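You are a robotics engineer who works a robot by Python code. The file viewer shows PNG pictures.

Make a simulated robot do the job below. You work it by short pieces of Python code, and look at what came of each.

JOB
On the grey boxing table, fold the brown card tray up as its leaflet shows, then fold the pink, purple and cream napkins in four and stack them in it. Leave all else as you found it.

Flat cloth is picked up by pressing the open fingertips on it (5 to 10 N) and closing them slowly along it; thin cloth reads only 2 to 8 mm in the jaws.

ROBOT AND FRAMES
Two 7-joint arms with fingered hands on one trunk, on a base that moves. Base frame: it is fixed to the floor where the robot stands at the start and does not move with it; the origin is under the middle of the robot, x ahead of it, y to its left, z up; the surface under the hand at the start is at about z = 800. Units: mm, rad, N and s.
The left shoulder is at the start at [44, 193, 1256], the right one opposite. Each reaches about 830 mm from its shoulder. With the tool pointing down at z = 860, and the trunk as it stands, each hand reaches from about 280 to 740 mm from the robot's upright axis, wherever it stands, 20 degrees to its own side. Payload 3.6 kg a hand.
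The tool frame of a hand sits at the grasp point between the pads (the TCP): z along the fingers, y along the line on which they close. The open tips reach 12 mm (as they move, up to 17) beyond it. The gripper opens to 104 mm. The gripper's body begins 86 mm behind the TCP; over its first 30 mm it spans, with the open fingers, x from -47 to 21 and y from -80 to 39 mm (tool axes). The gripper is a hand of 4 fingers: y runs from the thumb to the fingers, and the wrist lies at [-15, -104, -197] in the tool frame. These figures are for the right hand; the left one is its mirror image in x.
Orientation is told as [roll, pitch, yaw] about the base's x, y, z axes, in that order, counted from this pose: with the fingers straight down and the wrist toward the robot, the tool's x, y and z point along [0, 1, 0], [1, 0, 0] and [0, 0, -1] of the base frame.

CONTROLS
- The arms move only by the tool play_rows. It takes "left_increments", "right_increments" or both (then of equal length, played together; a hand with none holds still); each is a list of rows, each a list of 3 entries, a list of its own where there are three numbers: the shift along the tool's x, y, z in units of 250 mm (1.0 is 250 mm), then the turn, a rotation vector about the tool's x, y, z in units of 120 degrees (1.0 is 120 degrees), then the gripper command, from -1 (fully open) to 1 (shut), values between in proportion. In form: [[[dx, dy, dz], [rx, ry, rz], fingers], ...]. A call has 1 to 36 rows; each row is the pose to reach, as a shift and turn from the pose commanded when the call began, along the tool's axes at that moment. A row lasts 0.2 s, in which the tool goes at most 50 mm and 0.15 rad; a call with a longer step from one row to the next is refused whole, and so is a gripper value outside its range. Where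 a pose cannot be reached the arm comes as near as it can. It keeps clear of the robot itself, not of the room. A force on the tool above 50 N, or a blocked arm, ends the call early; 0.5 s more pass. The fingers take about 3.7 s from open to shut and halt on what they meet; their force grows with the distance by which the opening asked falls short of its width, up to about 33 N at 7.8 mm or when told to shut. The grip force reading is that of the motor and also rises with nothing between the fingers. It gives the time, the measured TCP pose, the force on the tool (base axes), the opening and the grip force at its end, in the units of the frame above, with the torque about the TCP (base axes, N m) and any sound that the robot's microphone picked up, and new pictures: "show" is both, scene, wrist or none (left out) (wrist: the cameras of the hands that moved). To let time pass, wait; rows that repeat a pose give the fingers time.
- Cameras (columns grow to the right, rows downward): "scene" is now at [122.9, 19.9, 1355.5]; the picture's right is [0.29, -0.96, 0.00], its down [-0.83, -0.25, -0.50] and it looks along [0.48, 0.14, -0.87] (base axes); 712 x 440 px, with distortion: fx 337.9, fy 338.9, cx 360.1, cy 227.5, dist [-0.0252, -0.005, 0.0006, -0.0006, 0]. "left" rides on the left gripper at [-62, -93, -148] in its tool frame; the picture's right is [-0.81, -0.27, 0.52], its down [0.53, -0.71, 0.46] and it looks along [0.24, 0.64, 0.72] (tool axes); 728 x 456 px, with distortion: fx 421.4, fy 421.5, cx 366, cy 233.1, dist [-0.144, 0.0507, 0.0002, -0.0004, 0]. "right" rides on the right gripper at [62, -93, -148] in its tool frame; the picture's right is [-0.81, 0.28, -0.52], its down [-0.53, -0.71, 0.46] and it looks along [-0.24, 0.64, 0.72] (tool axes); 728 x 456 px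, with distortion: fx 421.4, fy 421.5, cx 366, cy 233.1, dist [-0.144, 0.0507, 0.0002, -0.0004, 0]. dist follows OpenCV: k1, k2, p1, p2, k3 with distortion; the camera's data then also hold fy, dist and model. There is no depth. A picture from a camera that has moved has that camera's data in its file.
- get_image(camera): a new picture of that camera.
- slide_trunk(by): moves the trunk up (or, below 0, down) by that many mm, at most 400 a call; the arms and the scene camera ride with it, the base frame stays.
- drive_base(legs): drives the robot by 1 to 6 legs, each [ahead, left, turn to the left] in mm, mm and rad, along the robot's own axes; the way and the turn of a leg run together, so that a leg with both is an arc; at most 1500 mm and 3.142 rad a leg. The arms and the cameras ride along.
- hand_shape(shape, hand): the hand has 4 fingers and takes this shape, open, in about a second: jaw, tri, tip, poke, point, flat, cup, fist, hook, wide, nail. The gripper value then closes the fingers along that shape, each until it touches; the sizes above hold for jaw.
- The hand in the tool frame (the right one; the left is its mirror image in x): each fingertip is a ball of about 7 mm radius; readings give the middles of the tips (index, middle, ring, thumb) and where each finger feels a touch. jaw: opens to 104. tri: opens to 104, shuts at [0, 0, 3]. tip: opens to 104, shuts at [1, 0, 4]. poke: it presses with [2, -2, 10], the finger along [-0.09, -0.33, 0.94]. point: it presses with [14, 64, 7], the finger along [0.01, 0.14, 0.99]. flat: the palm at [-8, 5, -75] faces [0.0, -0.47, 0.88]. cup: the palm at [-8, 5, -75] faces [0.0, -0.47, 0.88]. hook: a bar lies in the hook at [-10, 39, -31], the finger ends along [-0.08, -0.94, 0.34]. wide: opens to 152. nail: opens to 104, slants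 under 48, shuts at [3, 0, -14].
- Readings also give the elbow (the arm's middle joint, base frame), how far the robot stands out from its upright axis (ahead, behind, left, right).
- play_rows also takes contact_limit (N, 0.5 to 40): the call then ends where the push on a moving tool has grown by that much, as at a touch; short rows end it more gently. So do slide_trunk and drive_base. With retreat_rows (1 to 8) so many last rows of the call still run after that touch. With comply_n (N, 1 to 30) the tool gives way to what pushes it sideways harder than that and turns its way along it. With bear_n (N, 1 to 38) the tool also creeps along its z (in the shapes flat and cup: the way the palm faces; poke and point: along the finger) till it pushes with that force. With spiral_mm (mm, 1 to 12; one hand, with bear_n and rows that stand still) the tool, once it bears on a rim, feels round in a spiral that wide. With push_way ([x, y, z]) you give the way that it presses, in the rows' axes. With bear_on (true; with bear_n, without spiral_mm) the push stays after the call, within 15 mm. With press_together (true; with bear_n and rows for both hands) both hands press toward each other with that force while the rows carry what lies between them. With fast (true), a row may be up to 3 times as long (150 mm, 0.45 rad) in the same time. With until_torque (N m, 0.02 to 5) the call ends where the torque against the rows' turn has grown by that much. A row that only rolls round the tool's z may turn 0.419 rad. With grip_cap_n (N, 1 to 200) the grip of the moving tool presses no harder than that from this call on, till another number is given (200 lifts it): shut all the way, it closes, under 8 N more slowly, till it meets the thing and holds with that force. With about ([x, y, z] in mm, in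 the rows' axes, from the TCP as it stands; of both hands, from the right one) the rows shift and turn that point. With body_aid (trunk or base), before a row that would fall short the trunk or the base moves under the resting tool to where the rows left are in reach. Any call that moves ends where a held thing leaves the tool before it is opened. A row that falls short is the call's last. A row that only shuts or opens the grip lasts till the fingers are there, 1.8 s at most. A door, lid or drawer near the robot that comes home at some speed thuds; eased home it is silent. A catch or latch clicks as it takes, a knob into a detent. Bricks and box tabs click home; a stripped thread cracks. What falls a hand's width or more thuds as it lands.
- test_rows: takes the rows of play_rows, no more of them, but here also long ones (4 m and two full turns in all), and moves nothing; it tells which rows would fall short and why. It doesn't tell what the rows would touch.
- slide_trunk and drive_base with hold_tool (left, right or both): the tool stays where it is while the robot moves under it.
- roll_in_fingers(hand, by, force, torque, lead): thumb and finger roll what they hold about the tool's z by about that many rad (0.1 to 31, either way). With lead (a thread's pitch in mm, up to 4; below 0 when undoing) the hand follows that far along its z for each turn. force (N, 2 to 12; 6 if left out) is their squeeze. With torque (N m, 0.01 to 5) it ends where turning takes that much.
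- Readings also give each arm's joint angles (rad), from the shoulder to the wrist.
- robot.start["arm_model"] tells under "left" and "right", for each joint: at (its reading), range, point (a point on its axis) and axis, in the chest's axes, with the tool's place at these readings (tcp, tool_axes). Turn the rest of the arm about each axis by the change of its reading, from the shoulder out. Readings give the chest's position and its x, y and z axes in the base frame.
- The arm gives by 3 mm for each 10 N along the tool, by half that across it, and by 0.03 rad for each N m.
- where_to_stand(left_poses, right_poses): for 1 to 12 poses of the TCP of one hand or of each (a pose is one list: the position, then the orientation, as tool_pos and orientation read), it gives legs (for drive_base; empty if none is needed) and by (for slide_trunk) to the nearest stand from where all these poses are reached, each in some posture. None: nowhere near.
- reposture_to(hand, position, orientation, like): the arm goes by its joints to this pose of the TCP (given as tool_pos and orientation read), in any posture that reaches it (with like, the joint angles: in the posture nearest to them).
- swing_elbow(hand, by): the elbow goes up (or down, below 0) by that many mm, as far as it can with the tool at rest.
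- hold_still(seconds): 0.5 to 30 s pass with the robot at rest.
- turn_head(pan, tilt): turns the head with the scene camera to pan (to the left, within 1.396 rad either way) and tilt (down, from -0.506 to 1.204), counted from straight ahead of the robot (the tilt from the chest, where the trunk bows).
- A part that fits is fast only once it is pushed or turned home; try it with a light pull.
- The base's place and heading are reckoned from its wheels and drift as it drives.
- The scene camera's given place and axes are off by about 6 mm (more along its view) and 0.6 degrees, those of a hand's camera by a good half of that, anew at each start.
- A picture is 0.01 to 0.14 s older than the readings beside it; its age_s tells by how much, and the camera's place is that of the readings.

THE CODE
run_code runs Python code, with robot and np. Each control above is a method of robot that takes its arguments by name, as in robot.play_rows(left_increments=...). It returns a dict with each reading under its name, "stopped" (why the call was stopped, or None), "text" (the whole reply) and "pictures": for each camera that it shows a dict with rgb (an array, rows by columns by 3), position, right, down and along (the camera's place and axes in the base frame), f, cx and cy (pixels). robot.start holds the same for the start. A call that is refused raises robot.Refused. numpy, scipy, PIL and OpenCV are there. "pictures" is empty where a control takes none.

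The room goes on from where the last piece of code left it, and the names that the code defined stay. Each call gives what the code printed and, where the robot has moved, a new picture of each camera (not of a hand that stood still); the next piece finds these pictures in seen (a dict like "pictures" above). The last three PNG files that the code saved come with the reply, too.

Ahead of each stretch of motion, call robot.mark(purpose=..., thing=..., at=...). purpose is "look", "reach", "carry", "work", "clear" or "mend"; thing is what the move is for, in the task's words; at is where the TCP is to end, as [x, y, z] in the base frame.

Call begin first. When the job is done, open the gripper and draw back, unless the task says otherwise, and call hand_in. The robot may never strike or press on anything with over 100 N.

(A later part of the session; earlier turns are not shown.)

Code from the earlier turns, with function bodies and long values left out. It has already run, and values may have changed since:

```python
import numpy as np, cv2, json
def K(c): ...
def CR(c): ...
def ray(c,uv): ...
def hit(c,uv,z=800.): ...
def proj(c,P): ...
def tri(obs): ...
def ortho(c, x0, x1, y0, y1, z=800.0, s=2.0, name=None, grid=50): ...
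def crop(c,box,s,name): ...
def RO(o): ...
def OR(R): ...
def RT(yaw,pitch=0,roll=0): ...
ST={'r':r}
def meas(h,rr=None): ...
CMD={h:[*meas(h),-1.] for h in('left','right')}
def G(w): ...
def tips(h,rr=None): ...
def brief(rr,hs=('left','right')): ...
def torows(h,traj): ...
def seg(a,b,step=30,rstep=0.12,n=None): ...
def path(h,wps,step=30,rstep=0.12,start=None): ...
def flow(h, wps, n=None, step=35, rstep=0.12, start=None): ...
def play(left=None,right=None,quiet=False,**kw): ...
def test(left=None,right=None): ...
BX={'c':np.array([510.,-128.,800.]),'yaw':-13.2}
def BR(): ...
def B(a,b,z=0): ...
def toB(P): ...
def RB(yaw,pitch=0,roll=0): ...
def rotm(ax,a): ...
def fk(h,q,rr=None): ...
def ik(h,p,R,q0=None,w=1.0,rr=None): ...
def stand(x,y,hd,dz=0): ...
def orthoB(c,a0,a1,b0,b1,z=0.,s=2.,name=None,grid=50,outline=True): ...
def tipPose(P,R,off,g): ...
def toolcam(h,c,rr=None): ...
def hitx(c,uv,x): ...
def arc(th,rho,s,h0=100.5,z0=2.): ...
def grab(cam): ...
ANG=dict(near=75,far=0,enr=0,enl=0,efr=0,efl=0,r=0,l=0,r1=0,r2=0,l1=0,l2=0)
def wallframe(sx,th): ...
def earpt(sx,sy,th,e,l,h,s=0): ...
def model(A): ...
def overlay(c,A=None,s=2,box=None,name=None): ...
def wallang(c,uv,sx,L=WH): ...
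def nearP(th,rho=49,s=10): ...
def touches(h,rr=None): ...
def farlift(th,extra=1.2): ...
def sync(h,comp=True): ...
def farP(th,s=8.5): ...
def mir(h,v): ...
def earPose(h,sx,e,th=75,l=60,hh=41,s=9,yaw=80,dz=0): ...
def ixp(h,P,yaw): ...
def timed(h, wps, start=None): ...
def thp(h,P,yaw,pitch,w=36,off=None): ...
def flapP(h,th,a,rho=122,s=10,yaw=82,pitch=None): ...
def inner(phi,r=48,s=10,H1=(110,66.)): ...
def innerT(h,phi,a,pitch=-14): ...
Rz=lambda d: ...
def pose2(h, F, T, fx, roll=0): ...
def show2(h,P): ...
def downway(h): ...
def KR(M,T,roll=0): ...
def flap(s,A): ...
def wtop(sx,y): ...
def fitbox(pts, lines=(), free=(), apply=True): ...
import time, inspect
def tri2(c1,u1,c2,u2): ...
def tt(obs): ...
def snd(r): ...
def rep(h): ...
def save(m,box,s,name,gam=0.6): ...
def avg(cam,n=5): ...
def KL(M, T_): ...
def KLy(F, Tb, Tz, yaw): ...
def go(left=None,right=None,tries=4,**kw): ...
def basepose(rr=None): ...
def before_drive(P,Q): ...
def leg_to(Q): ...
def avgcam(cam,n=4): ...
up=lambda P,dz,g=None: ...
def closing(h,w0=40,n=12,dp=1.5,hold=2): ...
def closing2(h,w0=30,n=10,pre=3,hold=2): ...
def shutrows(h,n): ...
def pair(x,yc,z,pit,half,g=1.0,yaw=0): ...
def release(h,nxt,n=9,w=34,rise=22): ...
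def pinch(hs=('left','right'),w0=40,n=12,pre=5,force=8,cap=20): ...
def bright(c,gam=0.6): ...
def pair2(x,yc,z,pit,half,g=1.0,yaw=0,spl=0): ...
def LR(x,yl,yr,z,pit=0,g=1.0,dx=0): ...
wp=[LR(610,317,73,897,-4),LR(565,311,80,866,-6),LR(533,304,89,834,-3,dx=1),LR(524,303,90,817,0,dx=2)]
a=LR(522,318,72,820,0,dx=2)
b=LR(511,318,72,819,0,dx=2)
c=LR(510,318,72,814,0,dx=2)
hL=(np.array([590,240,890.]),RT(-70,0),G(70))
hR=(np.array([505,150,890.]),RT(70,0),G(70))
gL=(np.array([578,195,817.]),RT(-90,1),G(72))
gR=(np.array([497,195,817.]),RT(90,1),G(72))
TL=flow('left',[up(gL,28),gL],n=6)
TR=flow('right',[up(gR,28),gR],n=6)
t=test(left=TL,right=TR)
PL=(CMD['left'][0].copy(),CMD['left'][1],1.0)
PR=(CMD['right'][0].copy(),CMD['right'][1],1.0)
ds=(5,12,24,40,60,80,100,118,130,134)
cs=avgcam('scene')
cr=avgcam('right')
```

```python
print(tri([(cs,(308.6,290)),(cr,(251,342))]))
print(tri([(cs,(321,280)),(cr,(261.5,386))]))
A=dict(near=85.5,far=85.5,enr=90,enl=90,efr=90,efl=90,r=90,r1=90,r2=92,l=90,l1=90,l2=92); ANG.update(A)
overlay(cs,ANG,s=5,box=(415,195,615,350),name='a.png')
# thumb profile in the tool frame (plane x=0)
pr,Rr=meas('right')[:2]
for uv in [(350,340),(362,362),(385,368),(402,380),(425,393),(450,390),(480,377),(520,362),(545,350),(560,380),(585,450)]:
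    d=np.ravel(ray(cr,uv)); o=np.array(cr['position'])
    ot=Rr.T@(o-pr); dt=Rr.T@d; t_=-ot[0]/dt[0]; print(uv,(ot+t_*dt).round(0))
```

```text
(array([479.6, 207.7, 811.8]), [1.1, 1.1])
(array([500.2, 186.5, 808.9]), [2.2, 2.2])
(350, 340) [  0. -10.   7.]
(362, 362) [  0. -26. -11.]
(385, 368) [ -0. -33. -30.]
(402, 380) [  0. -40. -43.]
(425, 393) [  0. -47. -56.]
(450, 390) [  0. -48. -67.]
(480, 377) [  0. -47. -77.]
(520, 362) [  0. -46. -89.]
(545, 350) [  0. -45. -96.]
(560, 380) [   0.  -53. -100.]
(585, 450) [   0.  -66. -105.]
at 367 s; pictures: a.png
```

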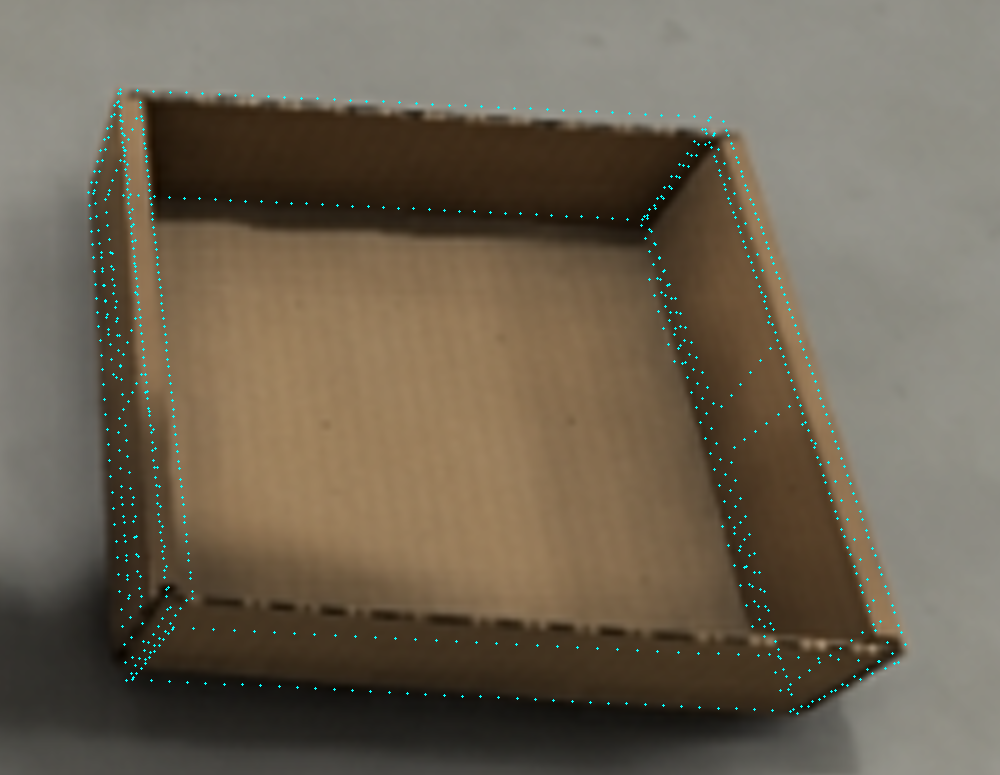

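```python
BX['c']=np.array([507.5,-135.5,799.]); BX['yaw']=-3.6
sep=float(np.linalg.norm((CMD['left'][0]-CMD['right'][0])[:2])); print(sep)
def tp(y,z,pl=1,pr=1,g=1.0,xc=0,s=None):
    s=sep if s is None else s
    return (B(xc+s/2,y,z),RB(-90,pl),g),(B(xc-s/2,y,z),RB(90,pr),g)
wp=[tp(200,152),tp(115,150),tp(60,132,3,1),tp(20,95,6,1),tp(-14,50,9,2),tp(-30,26,10,3),tp(-37,19,10,4)]
TL=flow('left',[w[0] for w in wp[:2]],n=8); TR=flow('right',[w[1] for w in wp[:2]],n=8)
TL+=flow('left',[w[0] for w in wp[2:]],n=15,start=wp[1][0]); TR+=flow('right',[w[1] for w in wp[2:]],n=15,start=wp[1][1])
t=test(left=TL,right=TR)
if 'every row is in reach' in t['text']:
    robot.mark(purpose='carry',thing='pink napkin',at=[float(v) for v in wp[-1][0][0]])
    r=play(left=TL,right=TR)
    cs=avgcam('scene'); cl=avgcam('left'); cr=avgcam('right')
    crop(cs,(415,170,615,350),5,'a.png')
```

```text
80.8388043274826
left hand would fall short: row 18, 19, 20, 21, 22, 23 (row 18: joint 2 at its end (1 is at the shoulder); short by 5.0 mm and 0.0 rad; the last pose is in reach with the trunk moved by -200.0 mm; with body_aid the robot looks for a place from which the rows are in reach)
left fingertips at the last pose, as now bent (base frame): [[538.0, -185.0, 810.0], [553.0, -182.0, 812.0], [571.0, -182.0, 814.0], [542.0, -171.0, 815.0]]
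right fingertips at the last pose, as now bent (base frame): [[460.0, -164.0, 814.0], [475.0, -163.0, 814.0], [492.0, -168.0, 816.0], [464.0, -178.0, 817.0]]
at 367 s; pictures: scene
```

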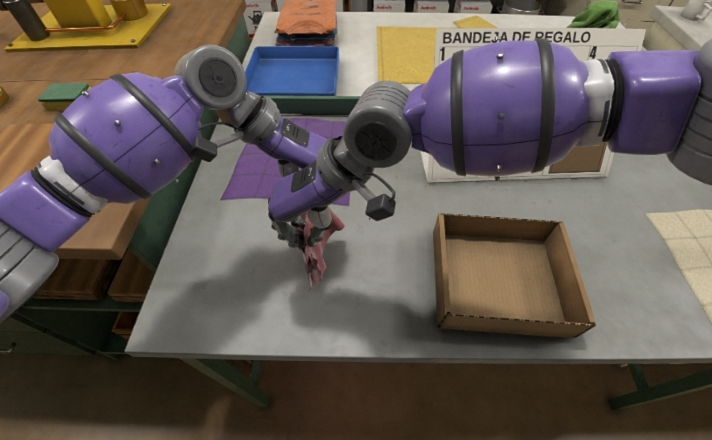

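```python
robot.mark(purpose='carry',thing='pink napkin',at=[float(v) for v in wp[-1][0][0]])
r=robot.drive_base(legs=[[0,-110,0]]); ST['r']=r
print(r['stopped'],r['robot x, y, heading'])
sync('left'); sync('right'); CMD['left'][2]=CMD['right'][2]=1.0
print(toB(CMD['left'][0]),toB(CMD['right'][0]))
cs=avgcam('scene'); cl=avgcam('left'); cr=avgcam('right')
overlay(cs,ANG,s=5,box=(355,195,555,350),name='a.png')
overlay(cl,ANG,s=2,box=(264,0,728,300),name='b.png')
```

```text
None [91.1, 9.4, 0.006]
[ 56.2 228.2 142.5] [-24.1 223.  141.6]
at 370 s; pictures: scene, right, left, a.png, b.png
```

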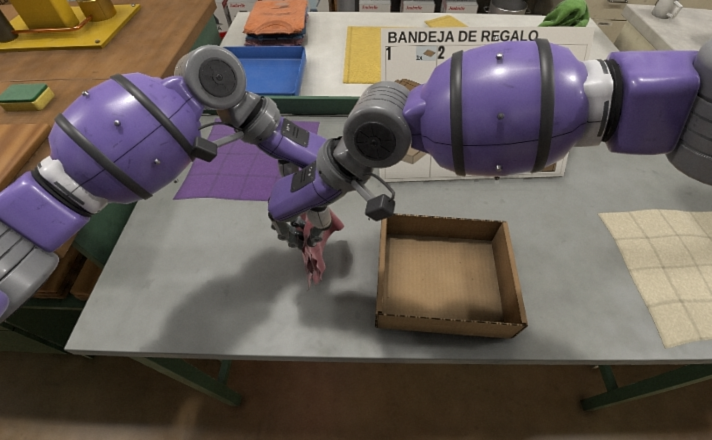

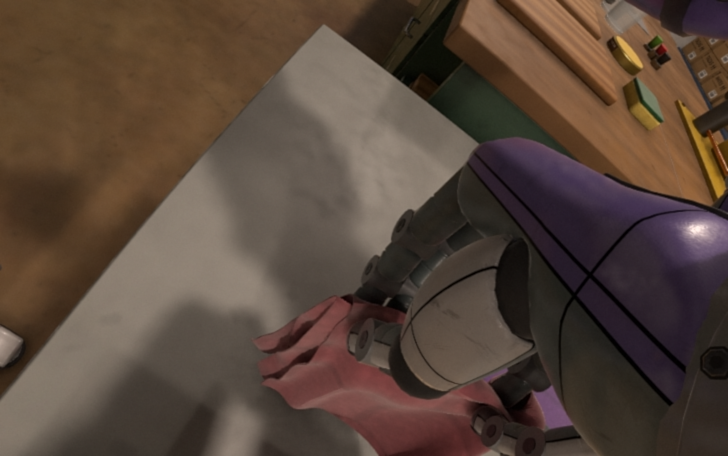

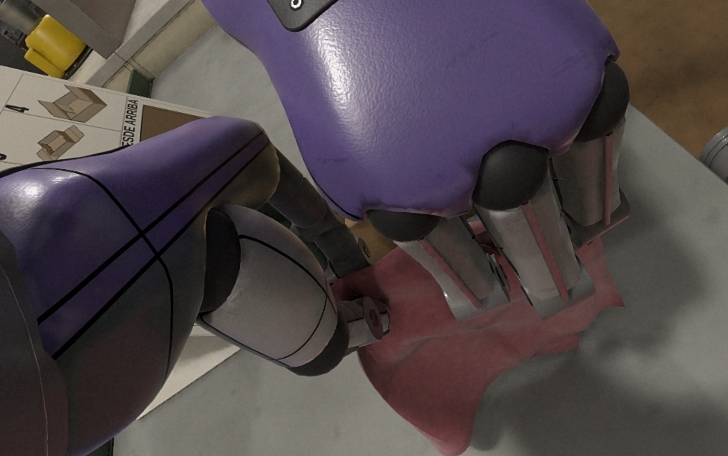

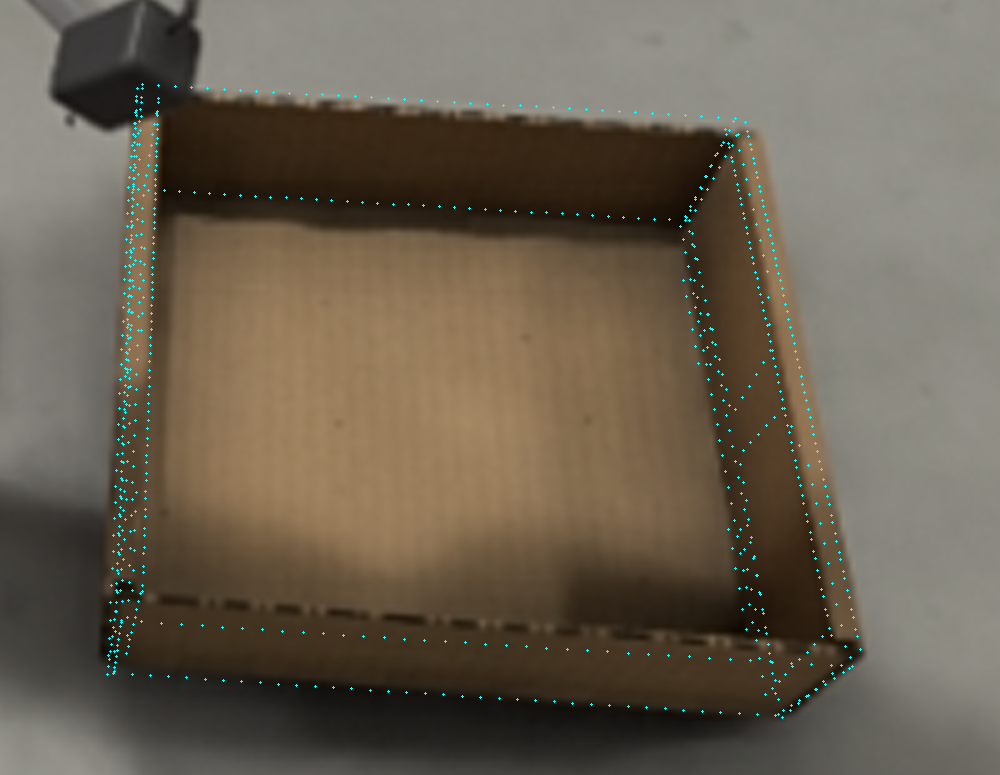

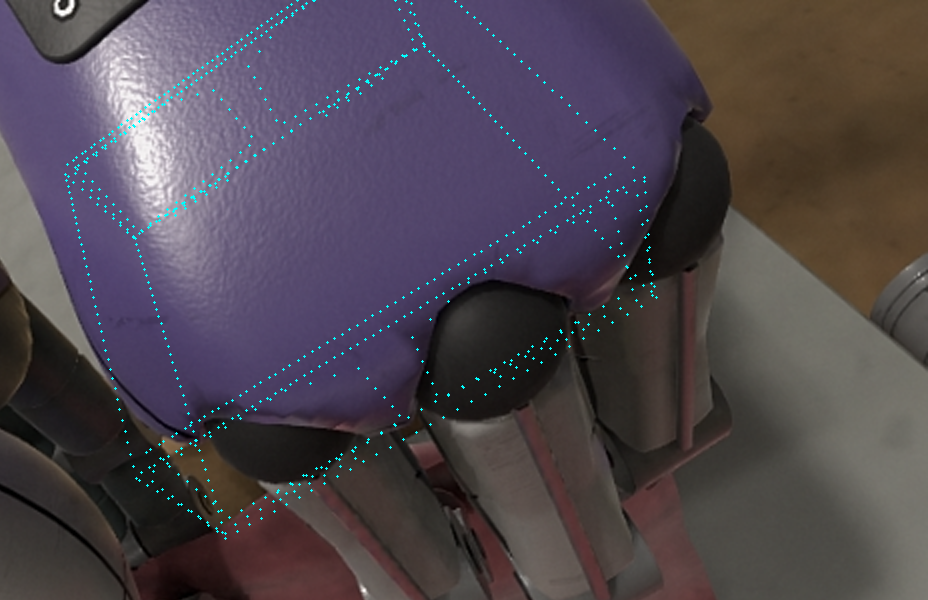

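```python
BX['c']=np.array([505.5,-137.5,799.]); BX['yaw']=-3.5
wp=[tp(170,150),tp(115,150),tp(60,132,3,1),tp(20,95,6,1),tp(-14,50,9,2),tp(-30,26,10,3),tp(-37,19,10,4)]
TL=flow('left',[w[0] for w in wp],n=20); TR=flow('right',[w[1] for w in wp],n=20)
t=test(left=TL,right=TR)
if 'every row is in reach' in t['text']:
    r=play(left=TL,right=TR)
    cs=avgcam('scene'); cl=avgcam('left'); cr=avgcam('right')
    crop(cs,(355,170,555,350),5,'a.png')
```

```text
every row is in reach
left fingertips at the last pose, as now bent (base frame): [[538.0, -187.0, 813.0], [553.0, -184.0, 815.0], [571.0, -184.0, 817.0], [541.0, -174.0, 817.0]]
right fingertips at the last pose, as now bent (base frame): [[458.0, -164.0, 815.0], [473.0, -164.0, 815.0], [490.0, -169.0, 817.0], [463.0, -178.0, 818.0]]
t 374.1 stopped: None
  left [ 542.7 -177.1  818.1] rpy [  0.    9.9 -93.6] F [-0.2  0.2  1.2] T [0.03, 0.01, 0.01] w 6.5 gf 20.1
  right [ 463.7 -170.8  820.7] rpy [-0.2  3.8 86.4] F [-0.4  0.2  6.8] T [0.05, -0.08, -0.06] w 4.6 gf 19.6
  > left joints allow a turn about the tool's z of: [0.175, -1.222]
  > right joints allow a turn about the tool's z of: [0.175, -0.873]
at 374 s; pictures: scene, right, left, a.png
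```

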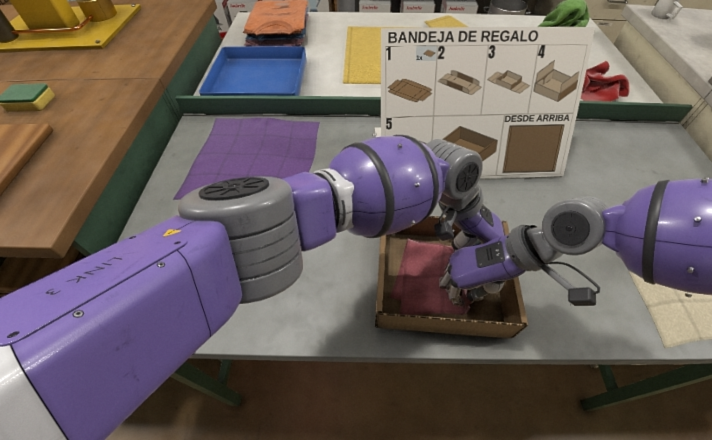

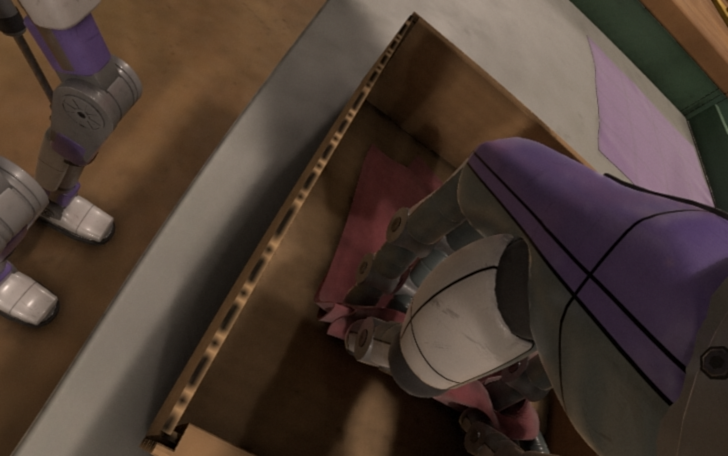

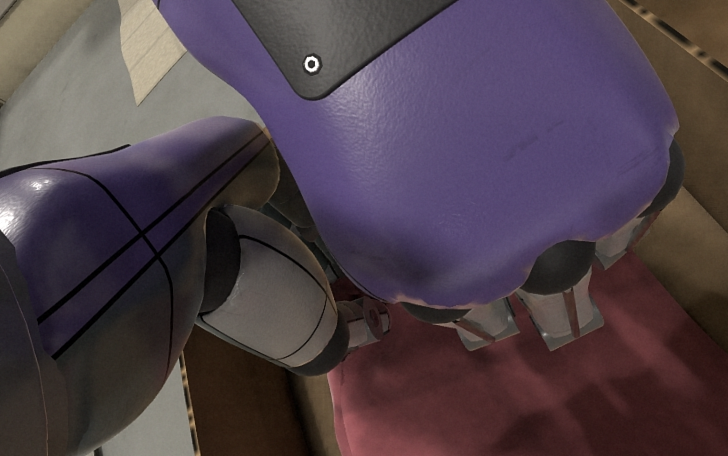

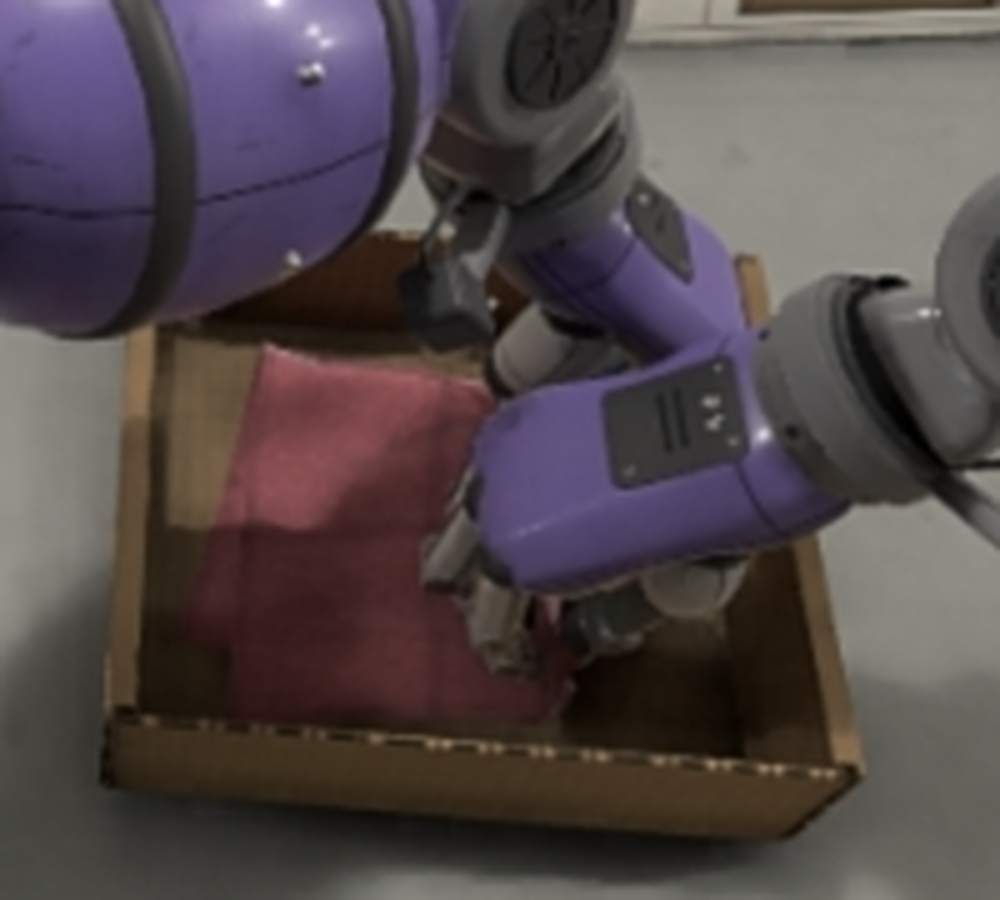

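```python
save(cr['rgb'].astype(float),(280,110,580,456),3,'a.png',0.5)
orthoB(bright(cs,0.5),-120,120,-120,120,6,3.5,'b.png',grid=20)
print(r.get('right_touch'),r.get('left_touch'))
```

```text
None None
at 374 s; pictures: a.png, b.png
```

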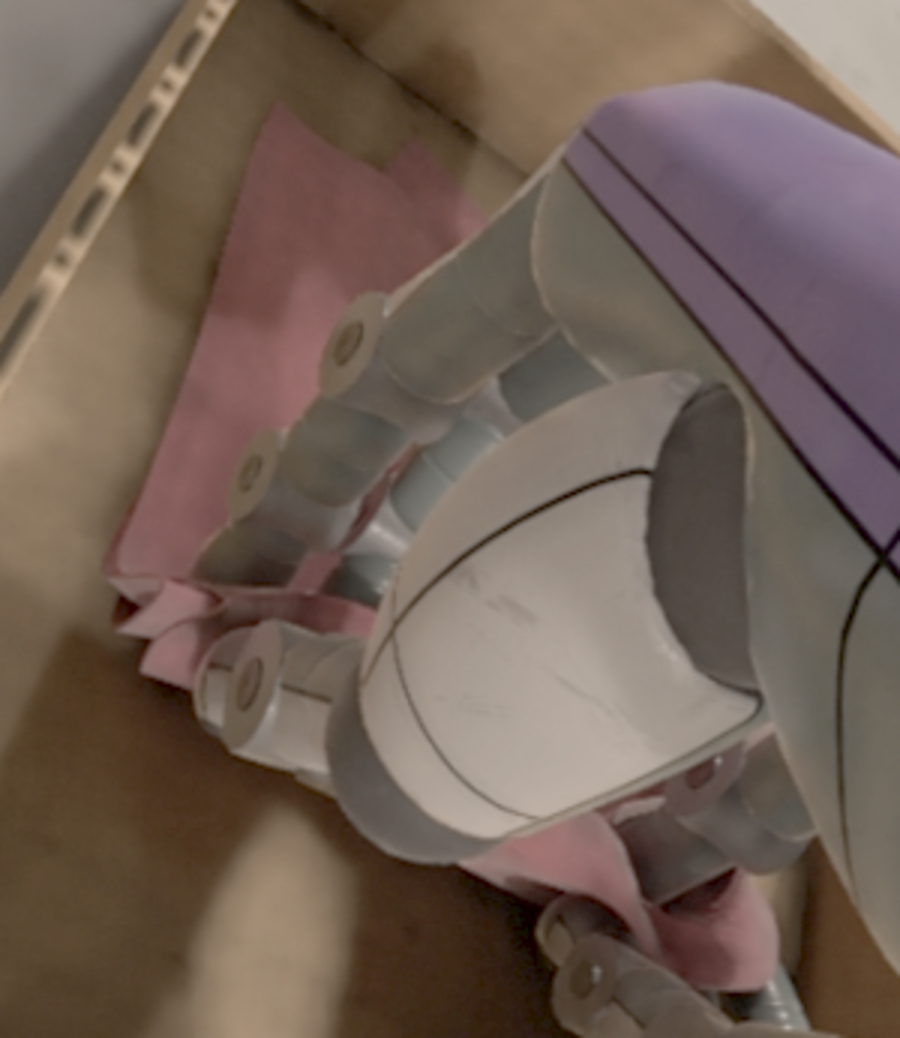

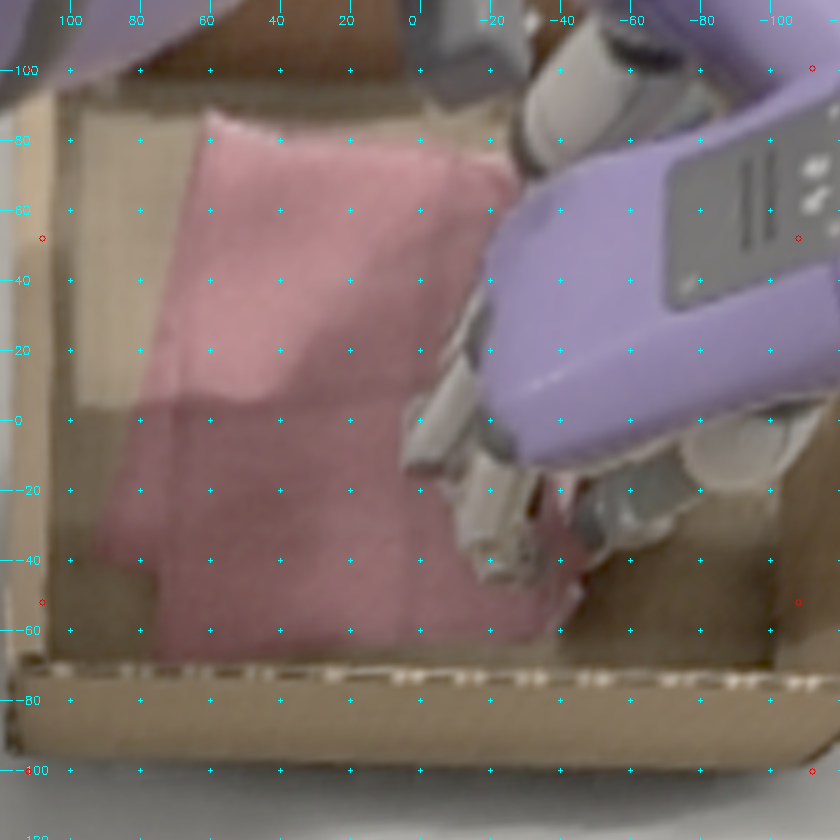

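```python
ws=[(21,10),(22,18),(23,26),(24,34),(27,36),(36,36),(55,36),(80,36),(100,36)]
TL=[tp(-38,z,10,4,G(w))[0] for z,w in ws]; TR=[tp(-37,z+2,10,4,G(w))[1] for z,w in ws]
robot.mark(purpose='clear',thing='pink napkin',at=[float(v) for v in TL[-1][0]])
r=go(left=TL,right=TR)
cs=avgcam('scene'); cl=avgcam('left'); cr=avgcam('right')
save(cr['rgb'].astype(float),(200,160,600,456),3,'a.png',0.5)
orthoB(bright(cs,0.5),-120,120,-120,120,6,3.5,'b.png',grid=20)
```

```text
t 376.4 stopped: None
  left [ 543.6 -177.6  898.6] rpy [  0.1   9.9 -93.6] F [0.1 0.1 0.2] T [0.0, 0.01, 0.0] w 34.8 gf 0.0
  right [ 462.7 -171.9  901.4] rpy [-0.2  4.  86.5] F [-0.4 -0.7 -0.1] T [0.12, -0.06, -0.04] w 35.1 gf 0.0
  > left joints allow a turn about the tool's z of: [0.349, -1.222]
  > right joints allow a turn about the tool's z of: [2.618, -0.873]
at 376 s; pictures: scene, right, left, a.png, b.png
```

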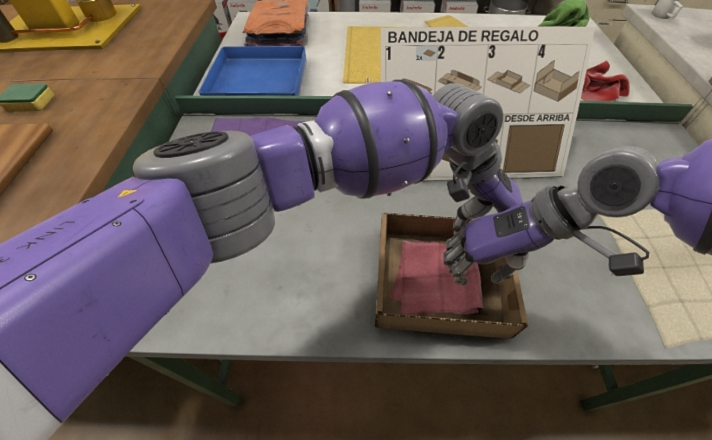

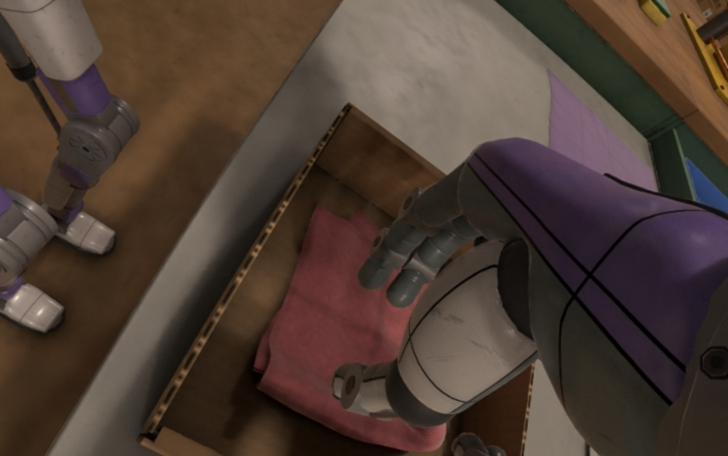

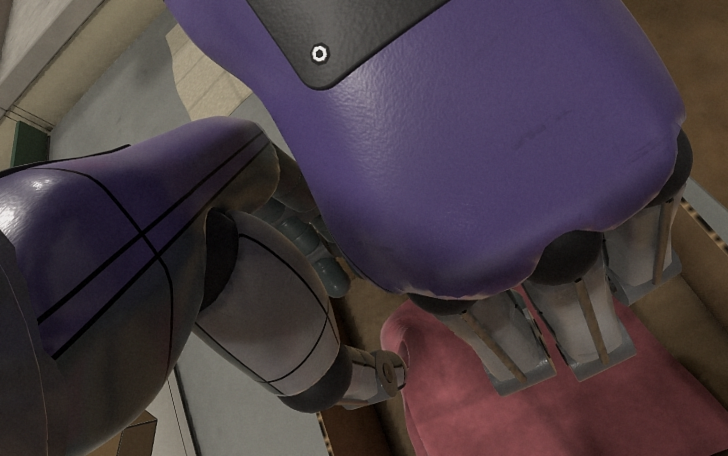

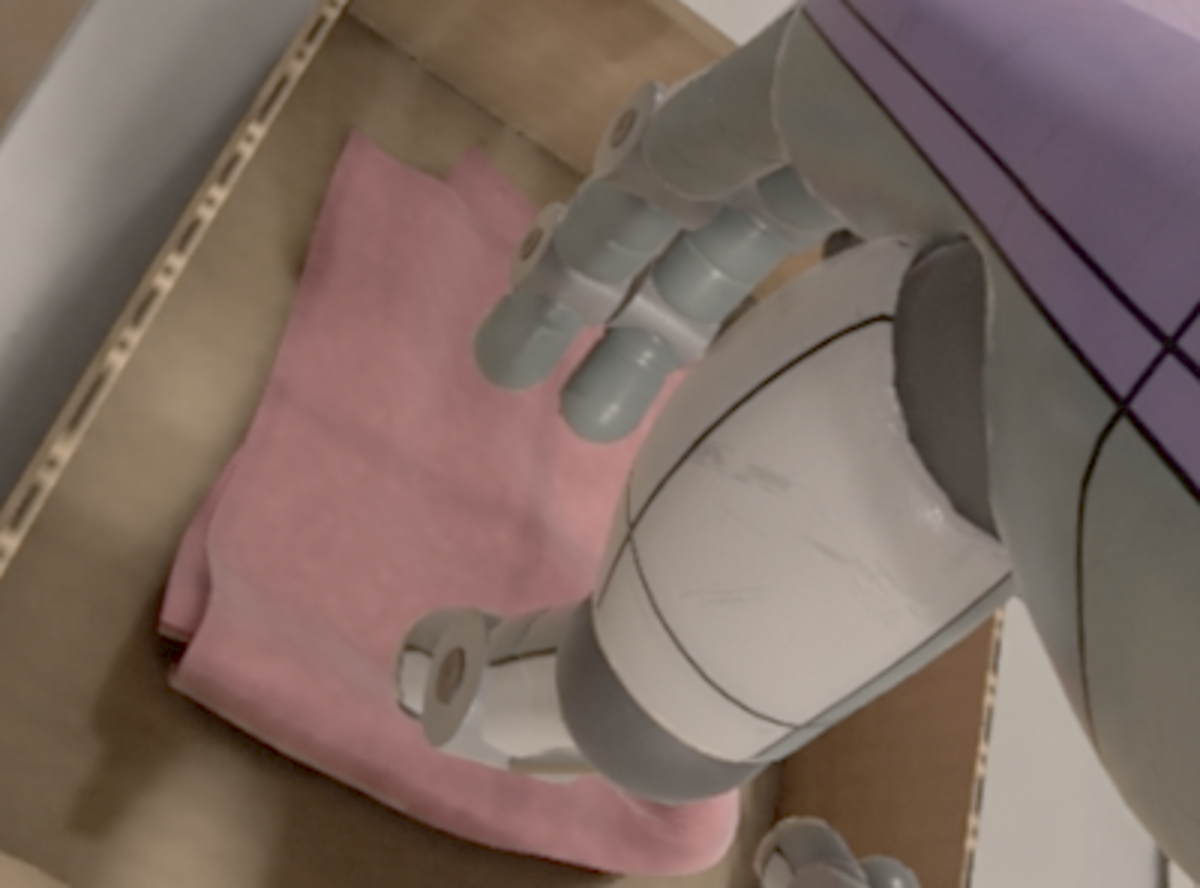

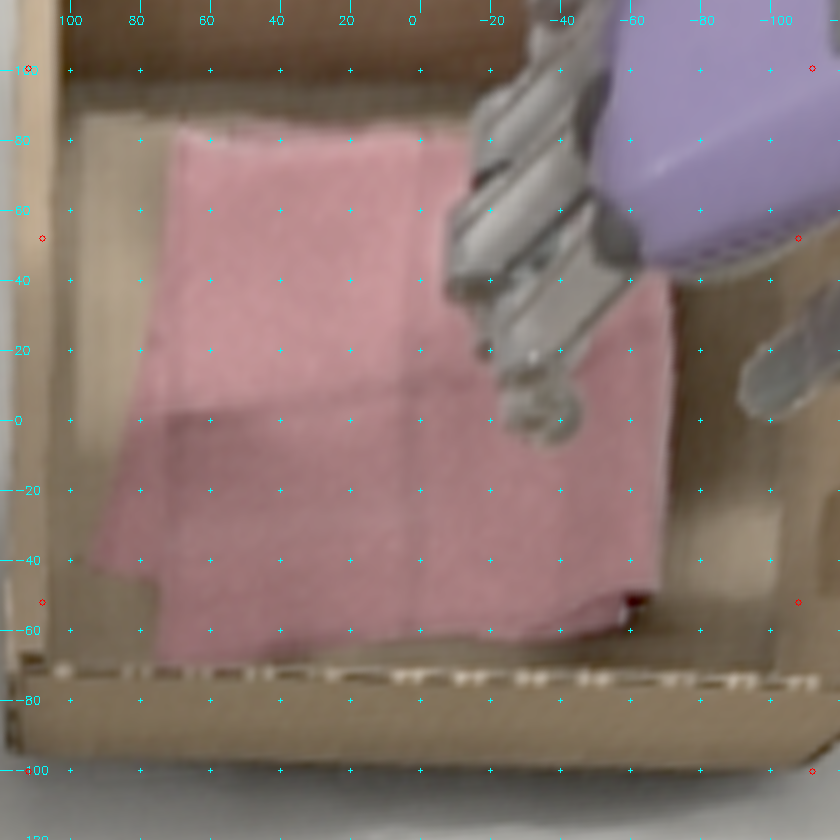

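```python
print('toes',hit(cr,(88,240),30).round(0),hit(cr,(62,316),30).round(0))
print('table foot',hit(cs,(240,404),0).round(0),hit(cs,(590,404),0).round(0))
def pl_(P): return [float(v) for v in P[0]]+[float(v) for v in OR(P[1])]
pL=(np.array([839,390,811.]),RT(-3,1),G(44)); pR=(np.array([825,142,811.]),RT(-3,1),G(44))
Ls=[pL,up(pL,160),pair(540,215,818,-20,123)[0],(np.array([640,215,811.]),RT(-90,1),0)]
Rs=[pR,up(pR,160),pair(540,215,818,-20,123)[1],(np.array([558,215,811.]),RT(90,1),0)]
w=robot.where_to_stand(left_poses=[pl_(P) for P in Ls],right_poses=[pl_(P) for P in Rs]); print(w['text'])
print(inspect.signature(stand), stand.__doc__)
```

```text
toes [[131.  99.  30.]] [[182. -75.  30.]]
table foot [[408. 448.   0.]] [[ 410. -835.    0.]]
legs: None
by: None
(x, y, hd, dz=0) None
at 376 s; pictures: scene
```

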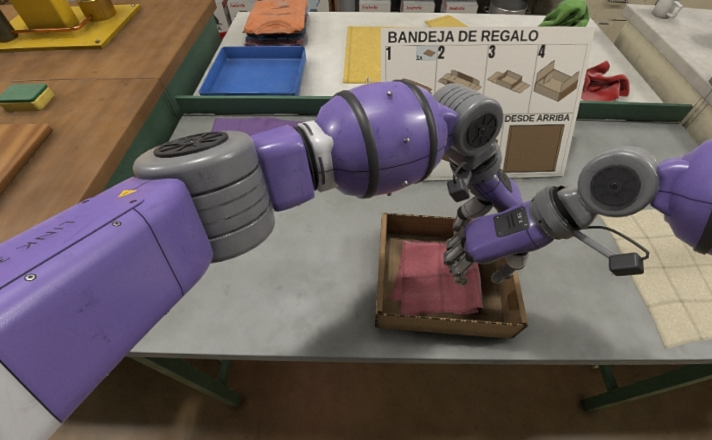

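```python
for i in range(4):
    w=robot.where_to_stand(left_poses=[pl_(Ls[i])],right_poses=[pl_(Rs[i])]); print(i,w['text'].replace('\n',' | '))
print(pl_(pL),pl_(Ls[3]))
st_=stand(150,220,0); print(type(st_), list(st_.keys())[:10] if isinstance(st_,dict) else st_)
o=ik('left',pL[0],pL[1],rr=st_); print(o)
print([ (j['range']) for j in robot.start['arm_model']['left']['joints']] if 'joints' in robot.start['arm_model']['left'] else robot.start['arm_model']['left'])
```

```text
0 legs: [[150.0, 75.0, 0.0]] | by: -200.0
1 legs: [[150.0, 75.0, 0.0]] | by: -100.0
2 legs: [] | by: 0.0
3 legs: [[150.0, 0.0, 0.0]] | by: 0.0
[839.0, 390.0, 811.0, 0.0, 0.01745329251994332, -0.0523598775598299] [640.0, 215.0, 811.0, 0.0, 0.01745329251994332, -1.5707963267948966]
<class 'dict'> ['chest position', 'chest axes']
(array([ 1.5,  0.1, -1.4,  0.3,  1.2, -0.6,  0.2]), np.float64(0.021293479963645508))
{'at': [0.98227, 0.22201, -0.5524, 1.54078, 0.19565, -1.43518, 0.53477], 'range': [[-1.15192, 2.96706], [-0.40143, 2.56563], [-2.56563, 2.56563], [0.03491, 2.51327], [-2.86234, 2.86234], [-2.00713, 2.00713], [-3.00197, 3.00197]], 'point': [[20.0, 124.6, 0.0], [20.0, 192.6, 0.0], [95.9, 213.2, -50.7], [289.7, 246.4, -150.2], [367.5, 206.7, -108.7], [483.6, 107.8, 14.2], [529.0, 107.8, -16.9]], 'axis': [[0.0, -1.0, 0.0], [0.5551, 0.0, 0.8318], [-0.8113, -0.2203, 0.5415], [-0.1354, -0.8303, -0.5406], [-0.5927, 0.5051, -0.6273], [-0.2871, -0.8603, -0.4213], [-0.8257, -0.0008, 0.5641]], 'slides': [False, False, False, False, False, False, False], 'tcp': [645.6, 93.0, -139.3], 'tool_axes': [[-0.0004, 1.0, 0.0007], [0.9474, 0.0002, 0.3199], [0.3199, 0.0008, -0.9474]]}
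at 376 s; pictures: scene
```

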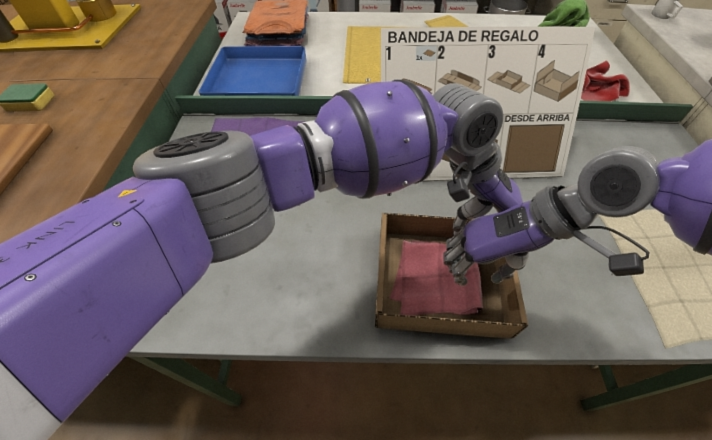

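```python
np.set_printoptions(precision=2,suppress=True,linewidth=150)
def chk(Q,Ls,Rs,qL=None,qR=None):
    st_=stand(*Q)
    for h,Ps,q in (('left',Ls,qL),('right',Rs,qR)):
        q=np.array(ST['r'][h+'_joint angles']) if q is None else q
        for P in Ps:
            q,e=ik(h,P[0],P[1],q0=q,rr=st_); print(h,P[0].round(0),q.round(2),round(float(e),1))
def sq(P,pit): return (P[0],RT(-3,pit),P[2])
Ls=[(np.array([700,400,930.]),RT(-10,-5),0),pL,sq(up(pL,155),-15),pair(760,230,945,-15,123)[0],pair(590,230,818,-22,123)[0],(np.array([695,230,811.]),RT(-90,1),0),(np.array([695,230,950.]),RT(-90,1),0)]
Rs=[(np.array([700,100,930.]),RT(10,-5),0),pR,sq(up(pR,155),-15),pair(760,230,945,-15,123)[1],pair(590,230,818,-22,123)[1],(np.array([614,230,811.]),RT(90,1),0),(np.array([614,230,950.]),RT(90,1),0)]
chk((205,235,0),Ls,Rs)
```

```text
left [700. 400. 930.] [ 0.91  0.83 -0.82  2.03  0.5  -1.21  0.77] 0.0
left [839. 390. 811.] [ 1.14  0.36 -0.91  1.02  0.51 -0.89  0.53] 0.0
left [839. 390. 966.] [ 1.11  0.56 -0.8   1.59  0.36 -1.09  0.71] 0.0
left [760. 353. 945.] [ 0.94  0.57 -0.82  1.9   0.14 -1.29  0.91] 0.0
left [590. 353. 818.] [ 0.39  0.72 -1.01  2.11 -0.58 -1.12  1.37] 0.0
left [695. 230. 811.] [ 1.02  0.21 -0.77  1.15  1.14 -1.26 -1.09] 0.1
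left [695. 230. 950.] [ 1.15  0.27 -0.72  1.46  1.2  -1.51 -0.8 ] 0.0
right [700. 100. 930.] [ 1.34  0.89 -1.37  2.03  0.51 -1.12  1.12] 0.0
right [825. 142. 811.] [ 1.33  0.34 -1.39  1.07  0.55 -0.92  1.06] 0.0
right [825. 142. 966.] [ 1.42  0.55 -1.31  1.62  0.33 -1.2   1.23] 0.0
right [760. 107. 945.] [ 1.32  0.76 -1.33  1.91  0.27 -1.19  1.29] 0.0
right [590. 107. 818.] [ 0.86  0.85 -1.57  2.12 -0.52 -1.3   1.72] 0.0
right [614. 230. 811.] [ 1.05  0.52 -1.16  1.58  1.28 -1.01 -0.77] 0.1
right [614. 230. 950.] [ 1.24  0.59 -1.08  1.85  1.37 -1.24 -0.52] 0.0
at 376 s; pictures: none, as the robot has not moved
```

```python
Q=(205,235,0.0)
sync('left'); sync('right')
HL=before_drive((np.array([690,440,950.]),RT(-12,-8),G(44)),Q); HR=before_drive((np.array([670,80,950.]),RT(10,-8),G(44)),Q)
TL=flow('left',[(CMD['left'][0]+np.array([0,40,45.]),RT(-80,5),G(40)),HL],n=14)
TR=flow('right',[(CMD['right'][0]+np.array([5,0,35.]),RT(80,2),G(40)),HR],n=14)
t=test(left=TL,right=TR); print(HL[0],HR[0])
for a,b in zip(TL,TR):
    ca=a[0]+a[1]@np.array([-62,-93,-148]); cb=b[0]+b[1]@np.array([62,-93,-148])
    print(np.linalg.norm(a[0]-b[0]).round(0),np.linalg.norm(ca-cb).round(0),end=' | ')
assert 'every row is in reach' in t['text']
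robot.mark(purpose='reach',thing='purple napkin',at=[839.,390.,815.])
r=go(left=TL,right=TR)
PINK={k:avgcam(k) for k in ('scene','right')}
r=robot.drive_base(legs=[leg_to(Q)]); ST['r']=r
print(r['stopped'],r['robot x, y, heading']); sync('left'); sync('right')
cs=avgcam('scene'); cl=avgcam('left'); cr=avgcam('right')
ortho(bright(cl),660,1010,100,450,800.5,2.5,'a.png',grid=20)
ortho(bright(cr),660,1010,100,450,800.5,2.5,'b.png',grid=20)
ortho(bright(cs,.8),660,1010,100,450,800.5,2.5,'c.png',grid=20)
```

```text
every row is in reach
left fingertips at the last pose, as now bent (base frame): [[597.0, 206.0, 950.0], [601.0, 223.0, 950.0], [605.0, 239.0, 954.0], [549.0, 222.0, 944.0]]
right fingertips at the last pose, as now bent (base frame): [[581.0, -133.0, 949.0], [584.0, -149.0, 949.0], [588.0, -166.0, 953.0], [532.0, -148.0, 943.0]]
[574.86 217.11 950.  ] [ 557.02 -143.01  950.  ]
79.0 175.0 | 77.0 182.0 | 79.0 190.0 | 87.0 194.0 | 102.0 199.0 | 122.0 205.0 | 147.0 211.0 | 176.0 218.0 | 207.0 227.0 | 239.0 236.0 | 272.0 247.0 | 304.0 259.0 | 334.0 271.0 | 361.0 282.0 | t 379.8 stopped: None
  left [574.2 216.9 951.2] rpy [  0.17  -8.02 -11.63] F [0.2 0.  0.4] T [0.02, 0.04, 0.0] w 42.4 gf 0.1
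  right [ 557.6 -142.9  949.8] rpy [ 0.17 -8.02 10.43] F [-0.5 -0.1 -0.5] T [0.04, -0.1, 0.0] w 43.2 gf 0.0
  > left joints allow a turn about the tool's z of: [3.665, -2.094]
  > right joints allow a turn about the tool's z of: [1.92, -0.698]
None [207.4, 237.1, -0.007]
at 383 s; pictures: scene, right, left, a.png, b.png, c.png
```

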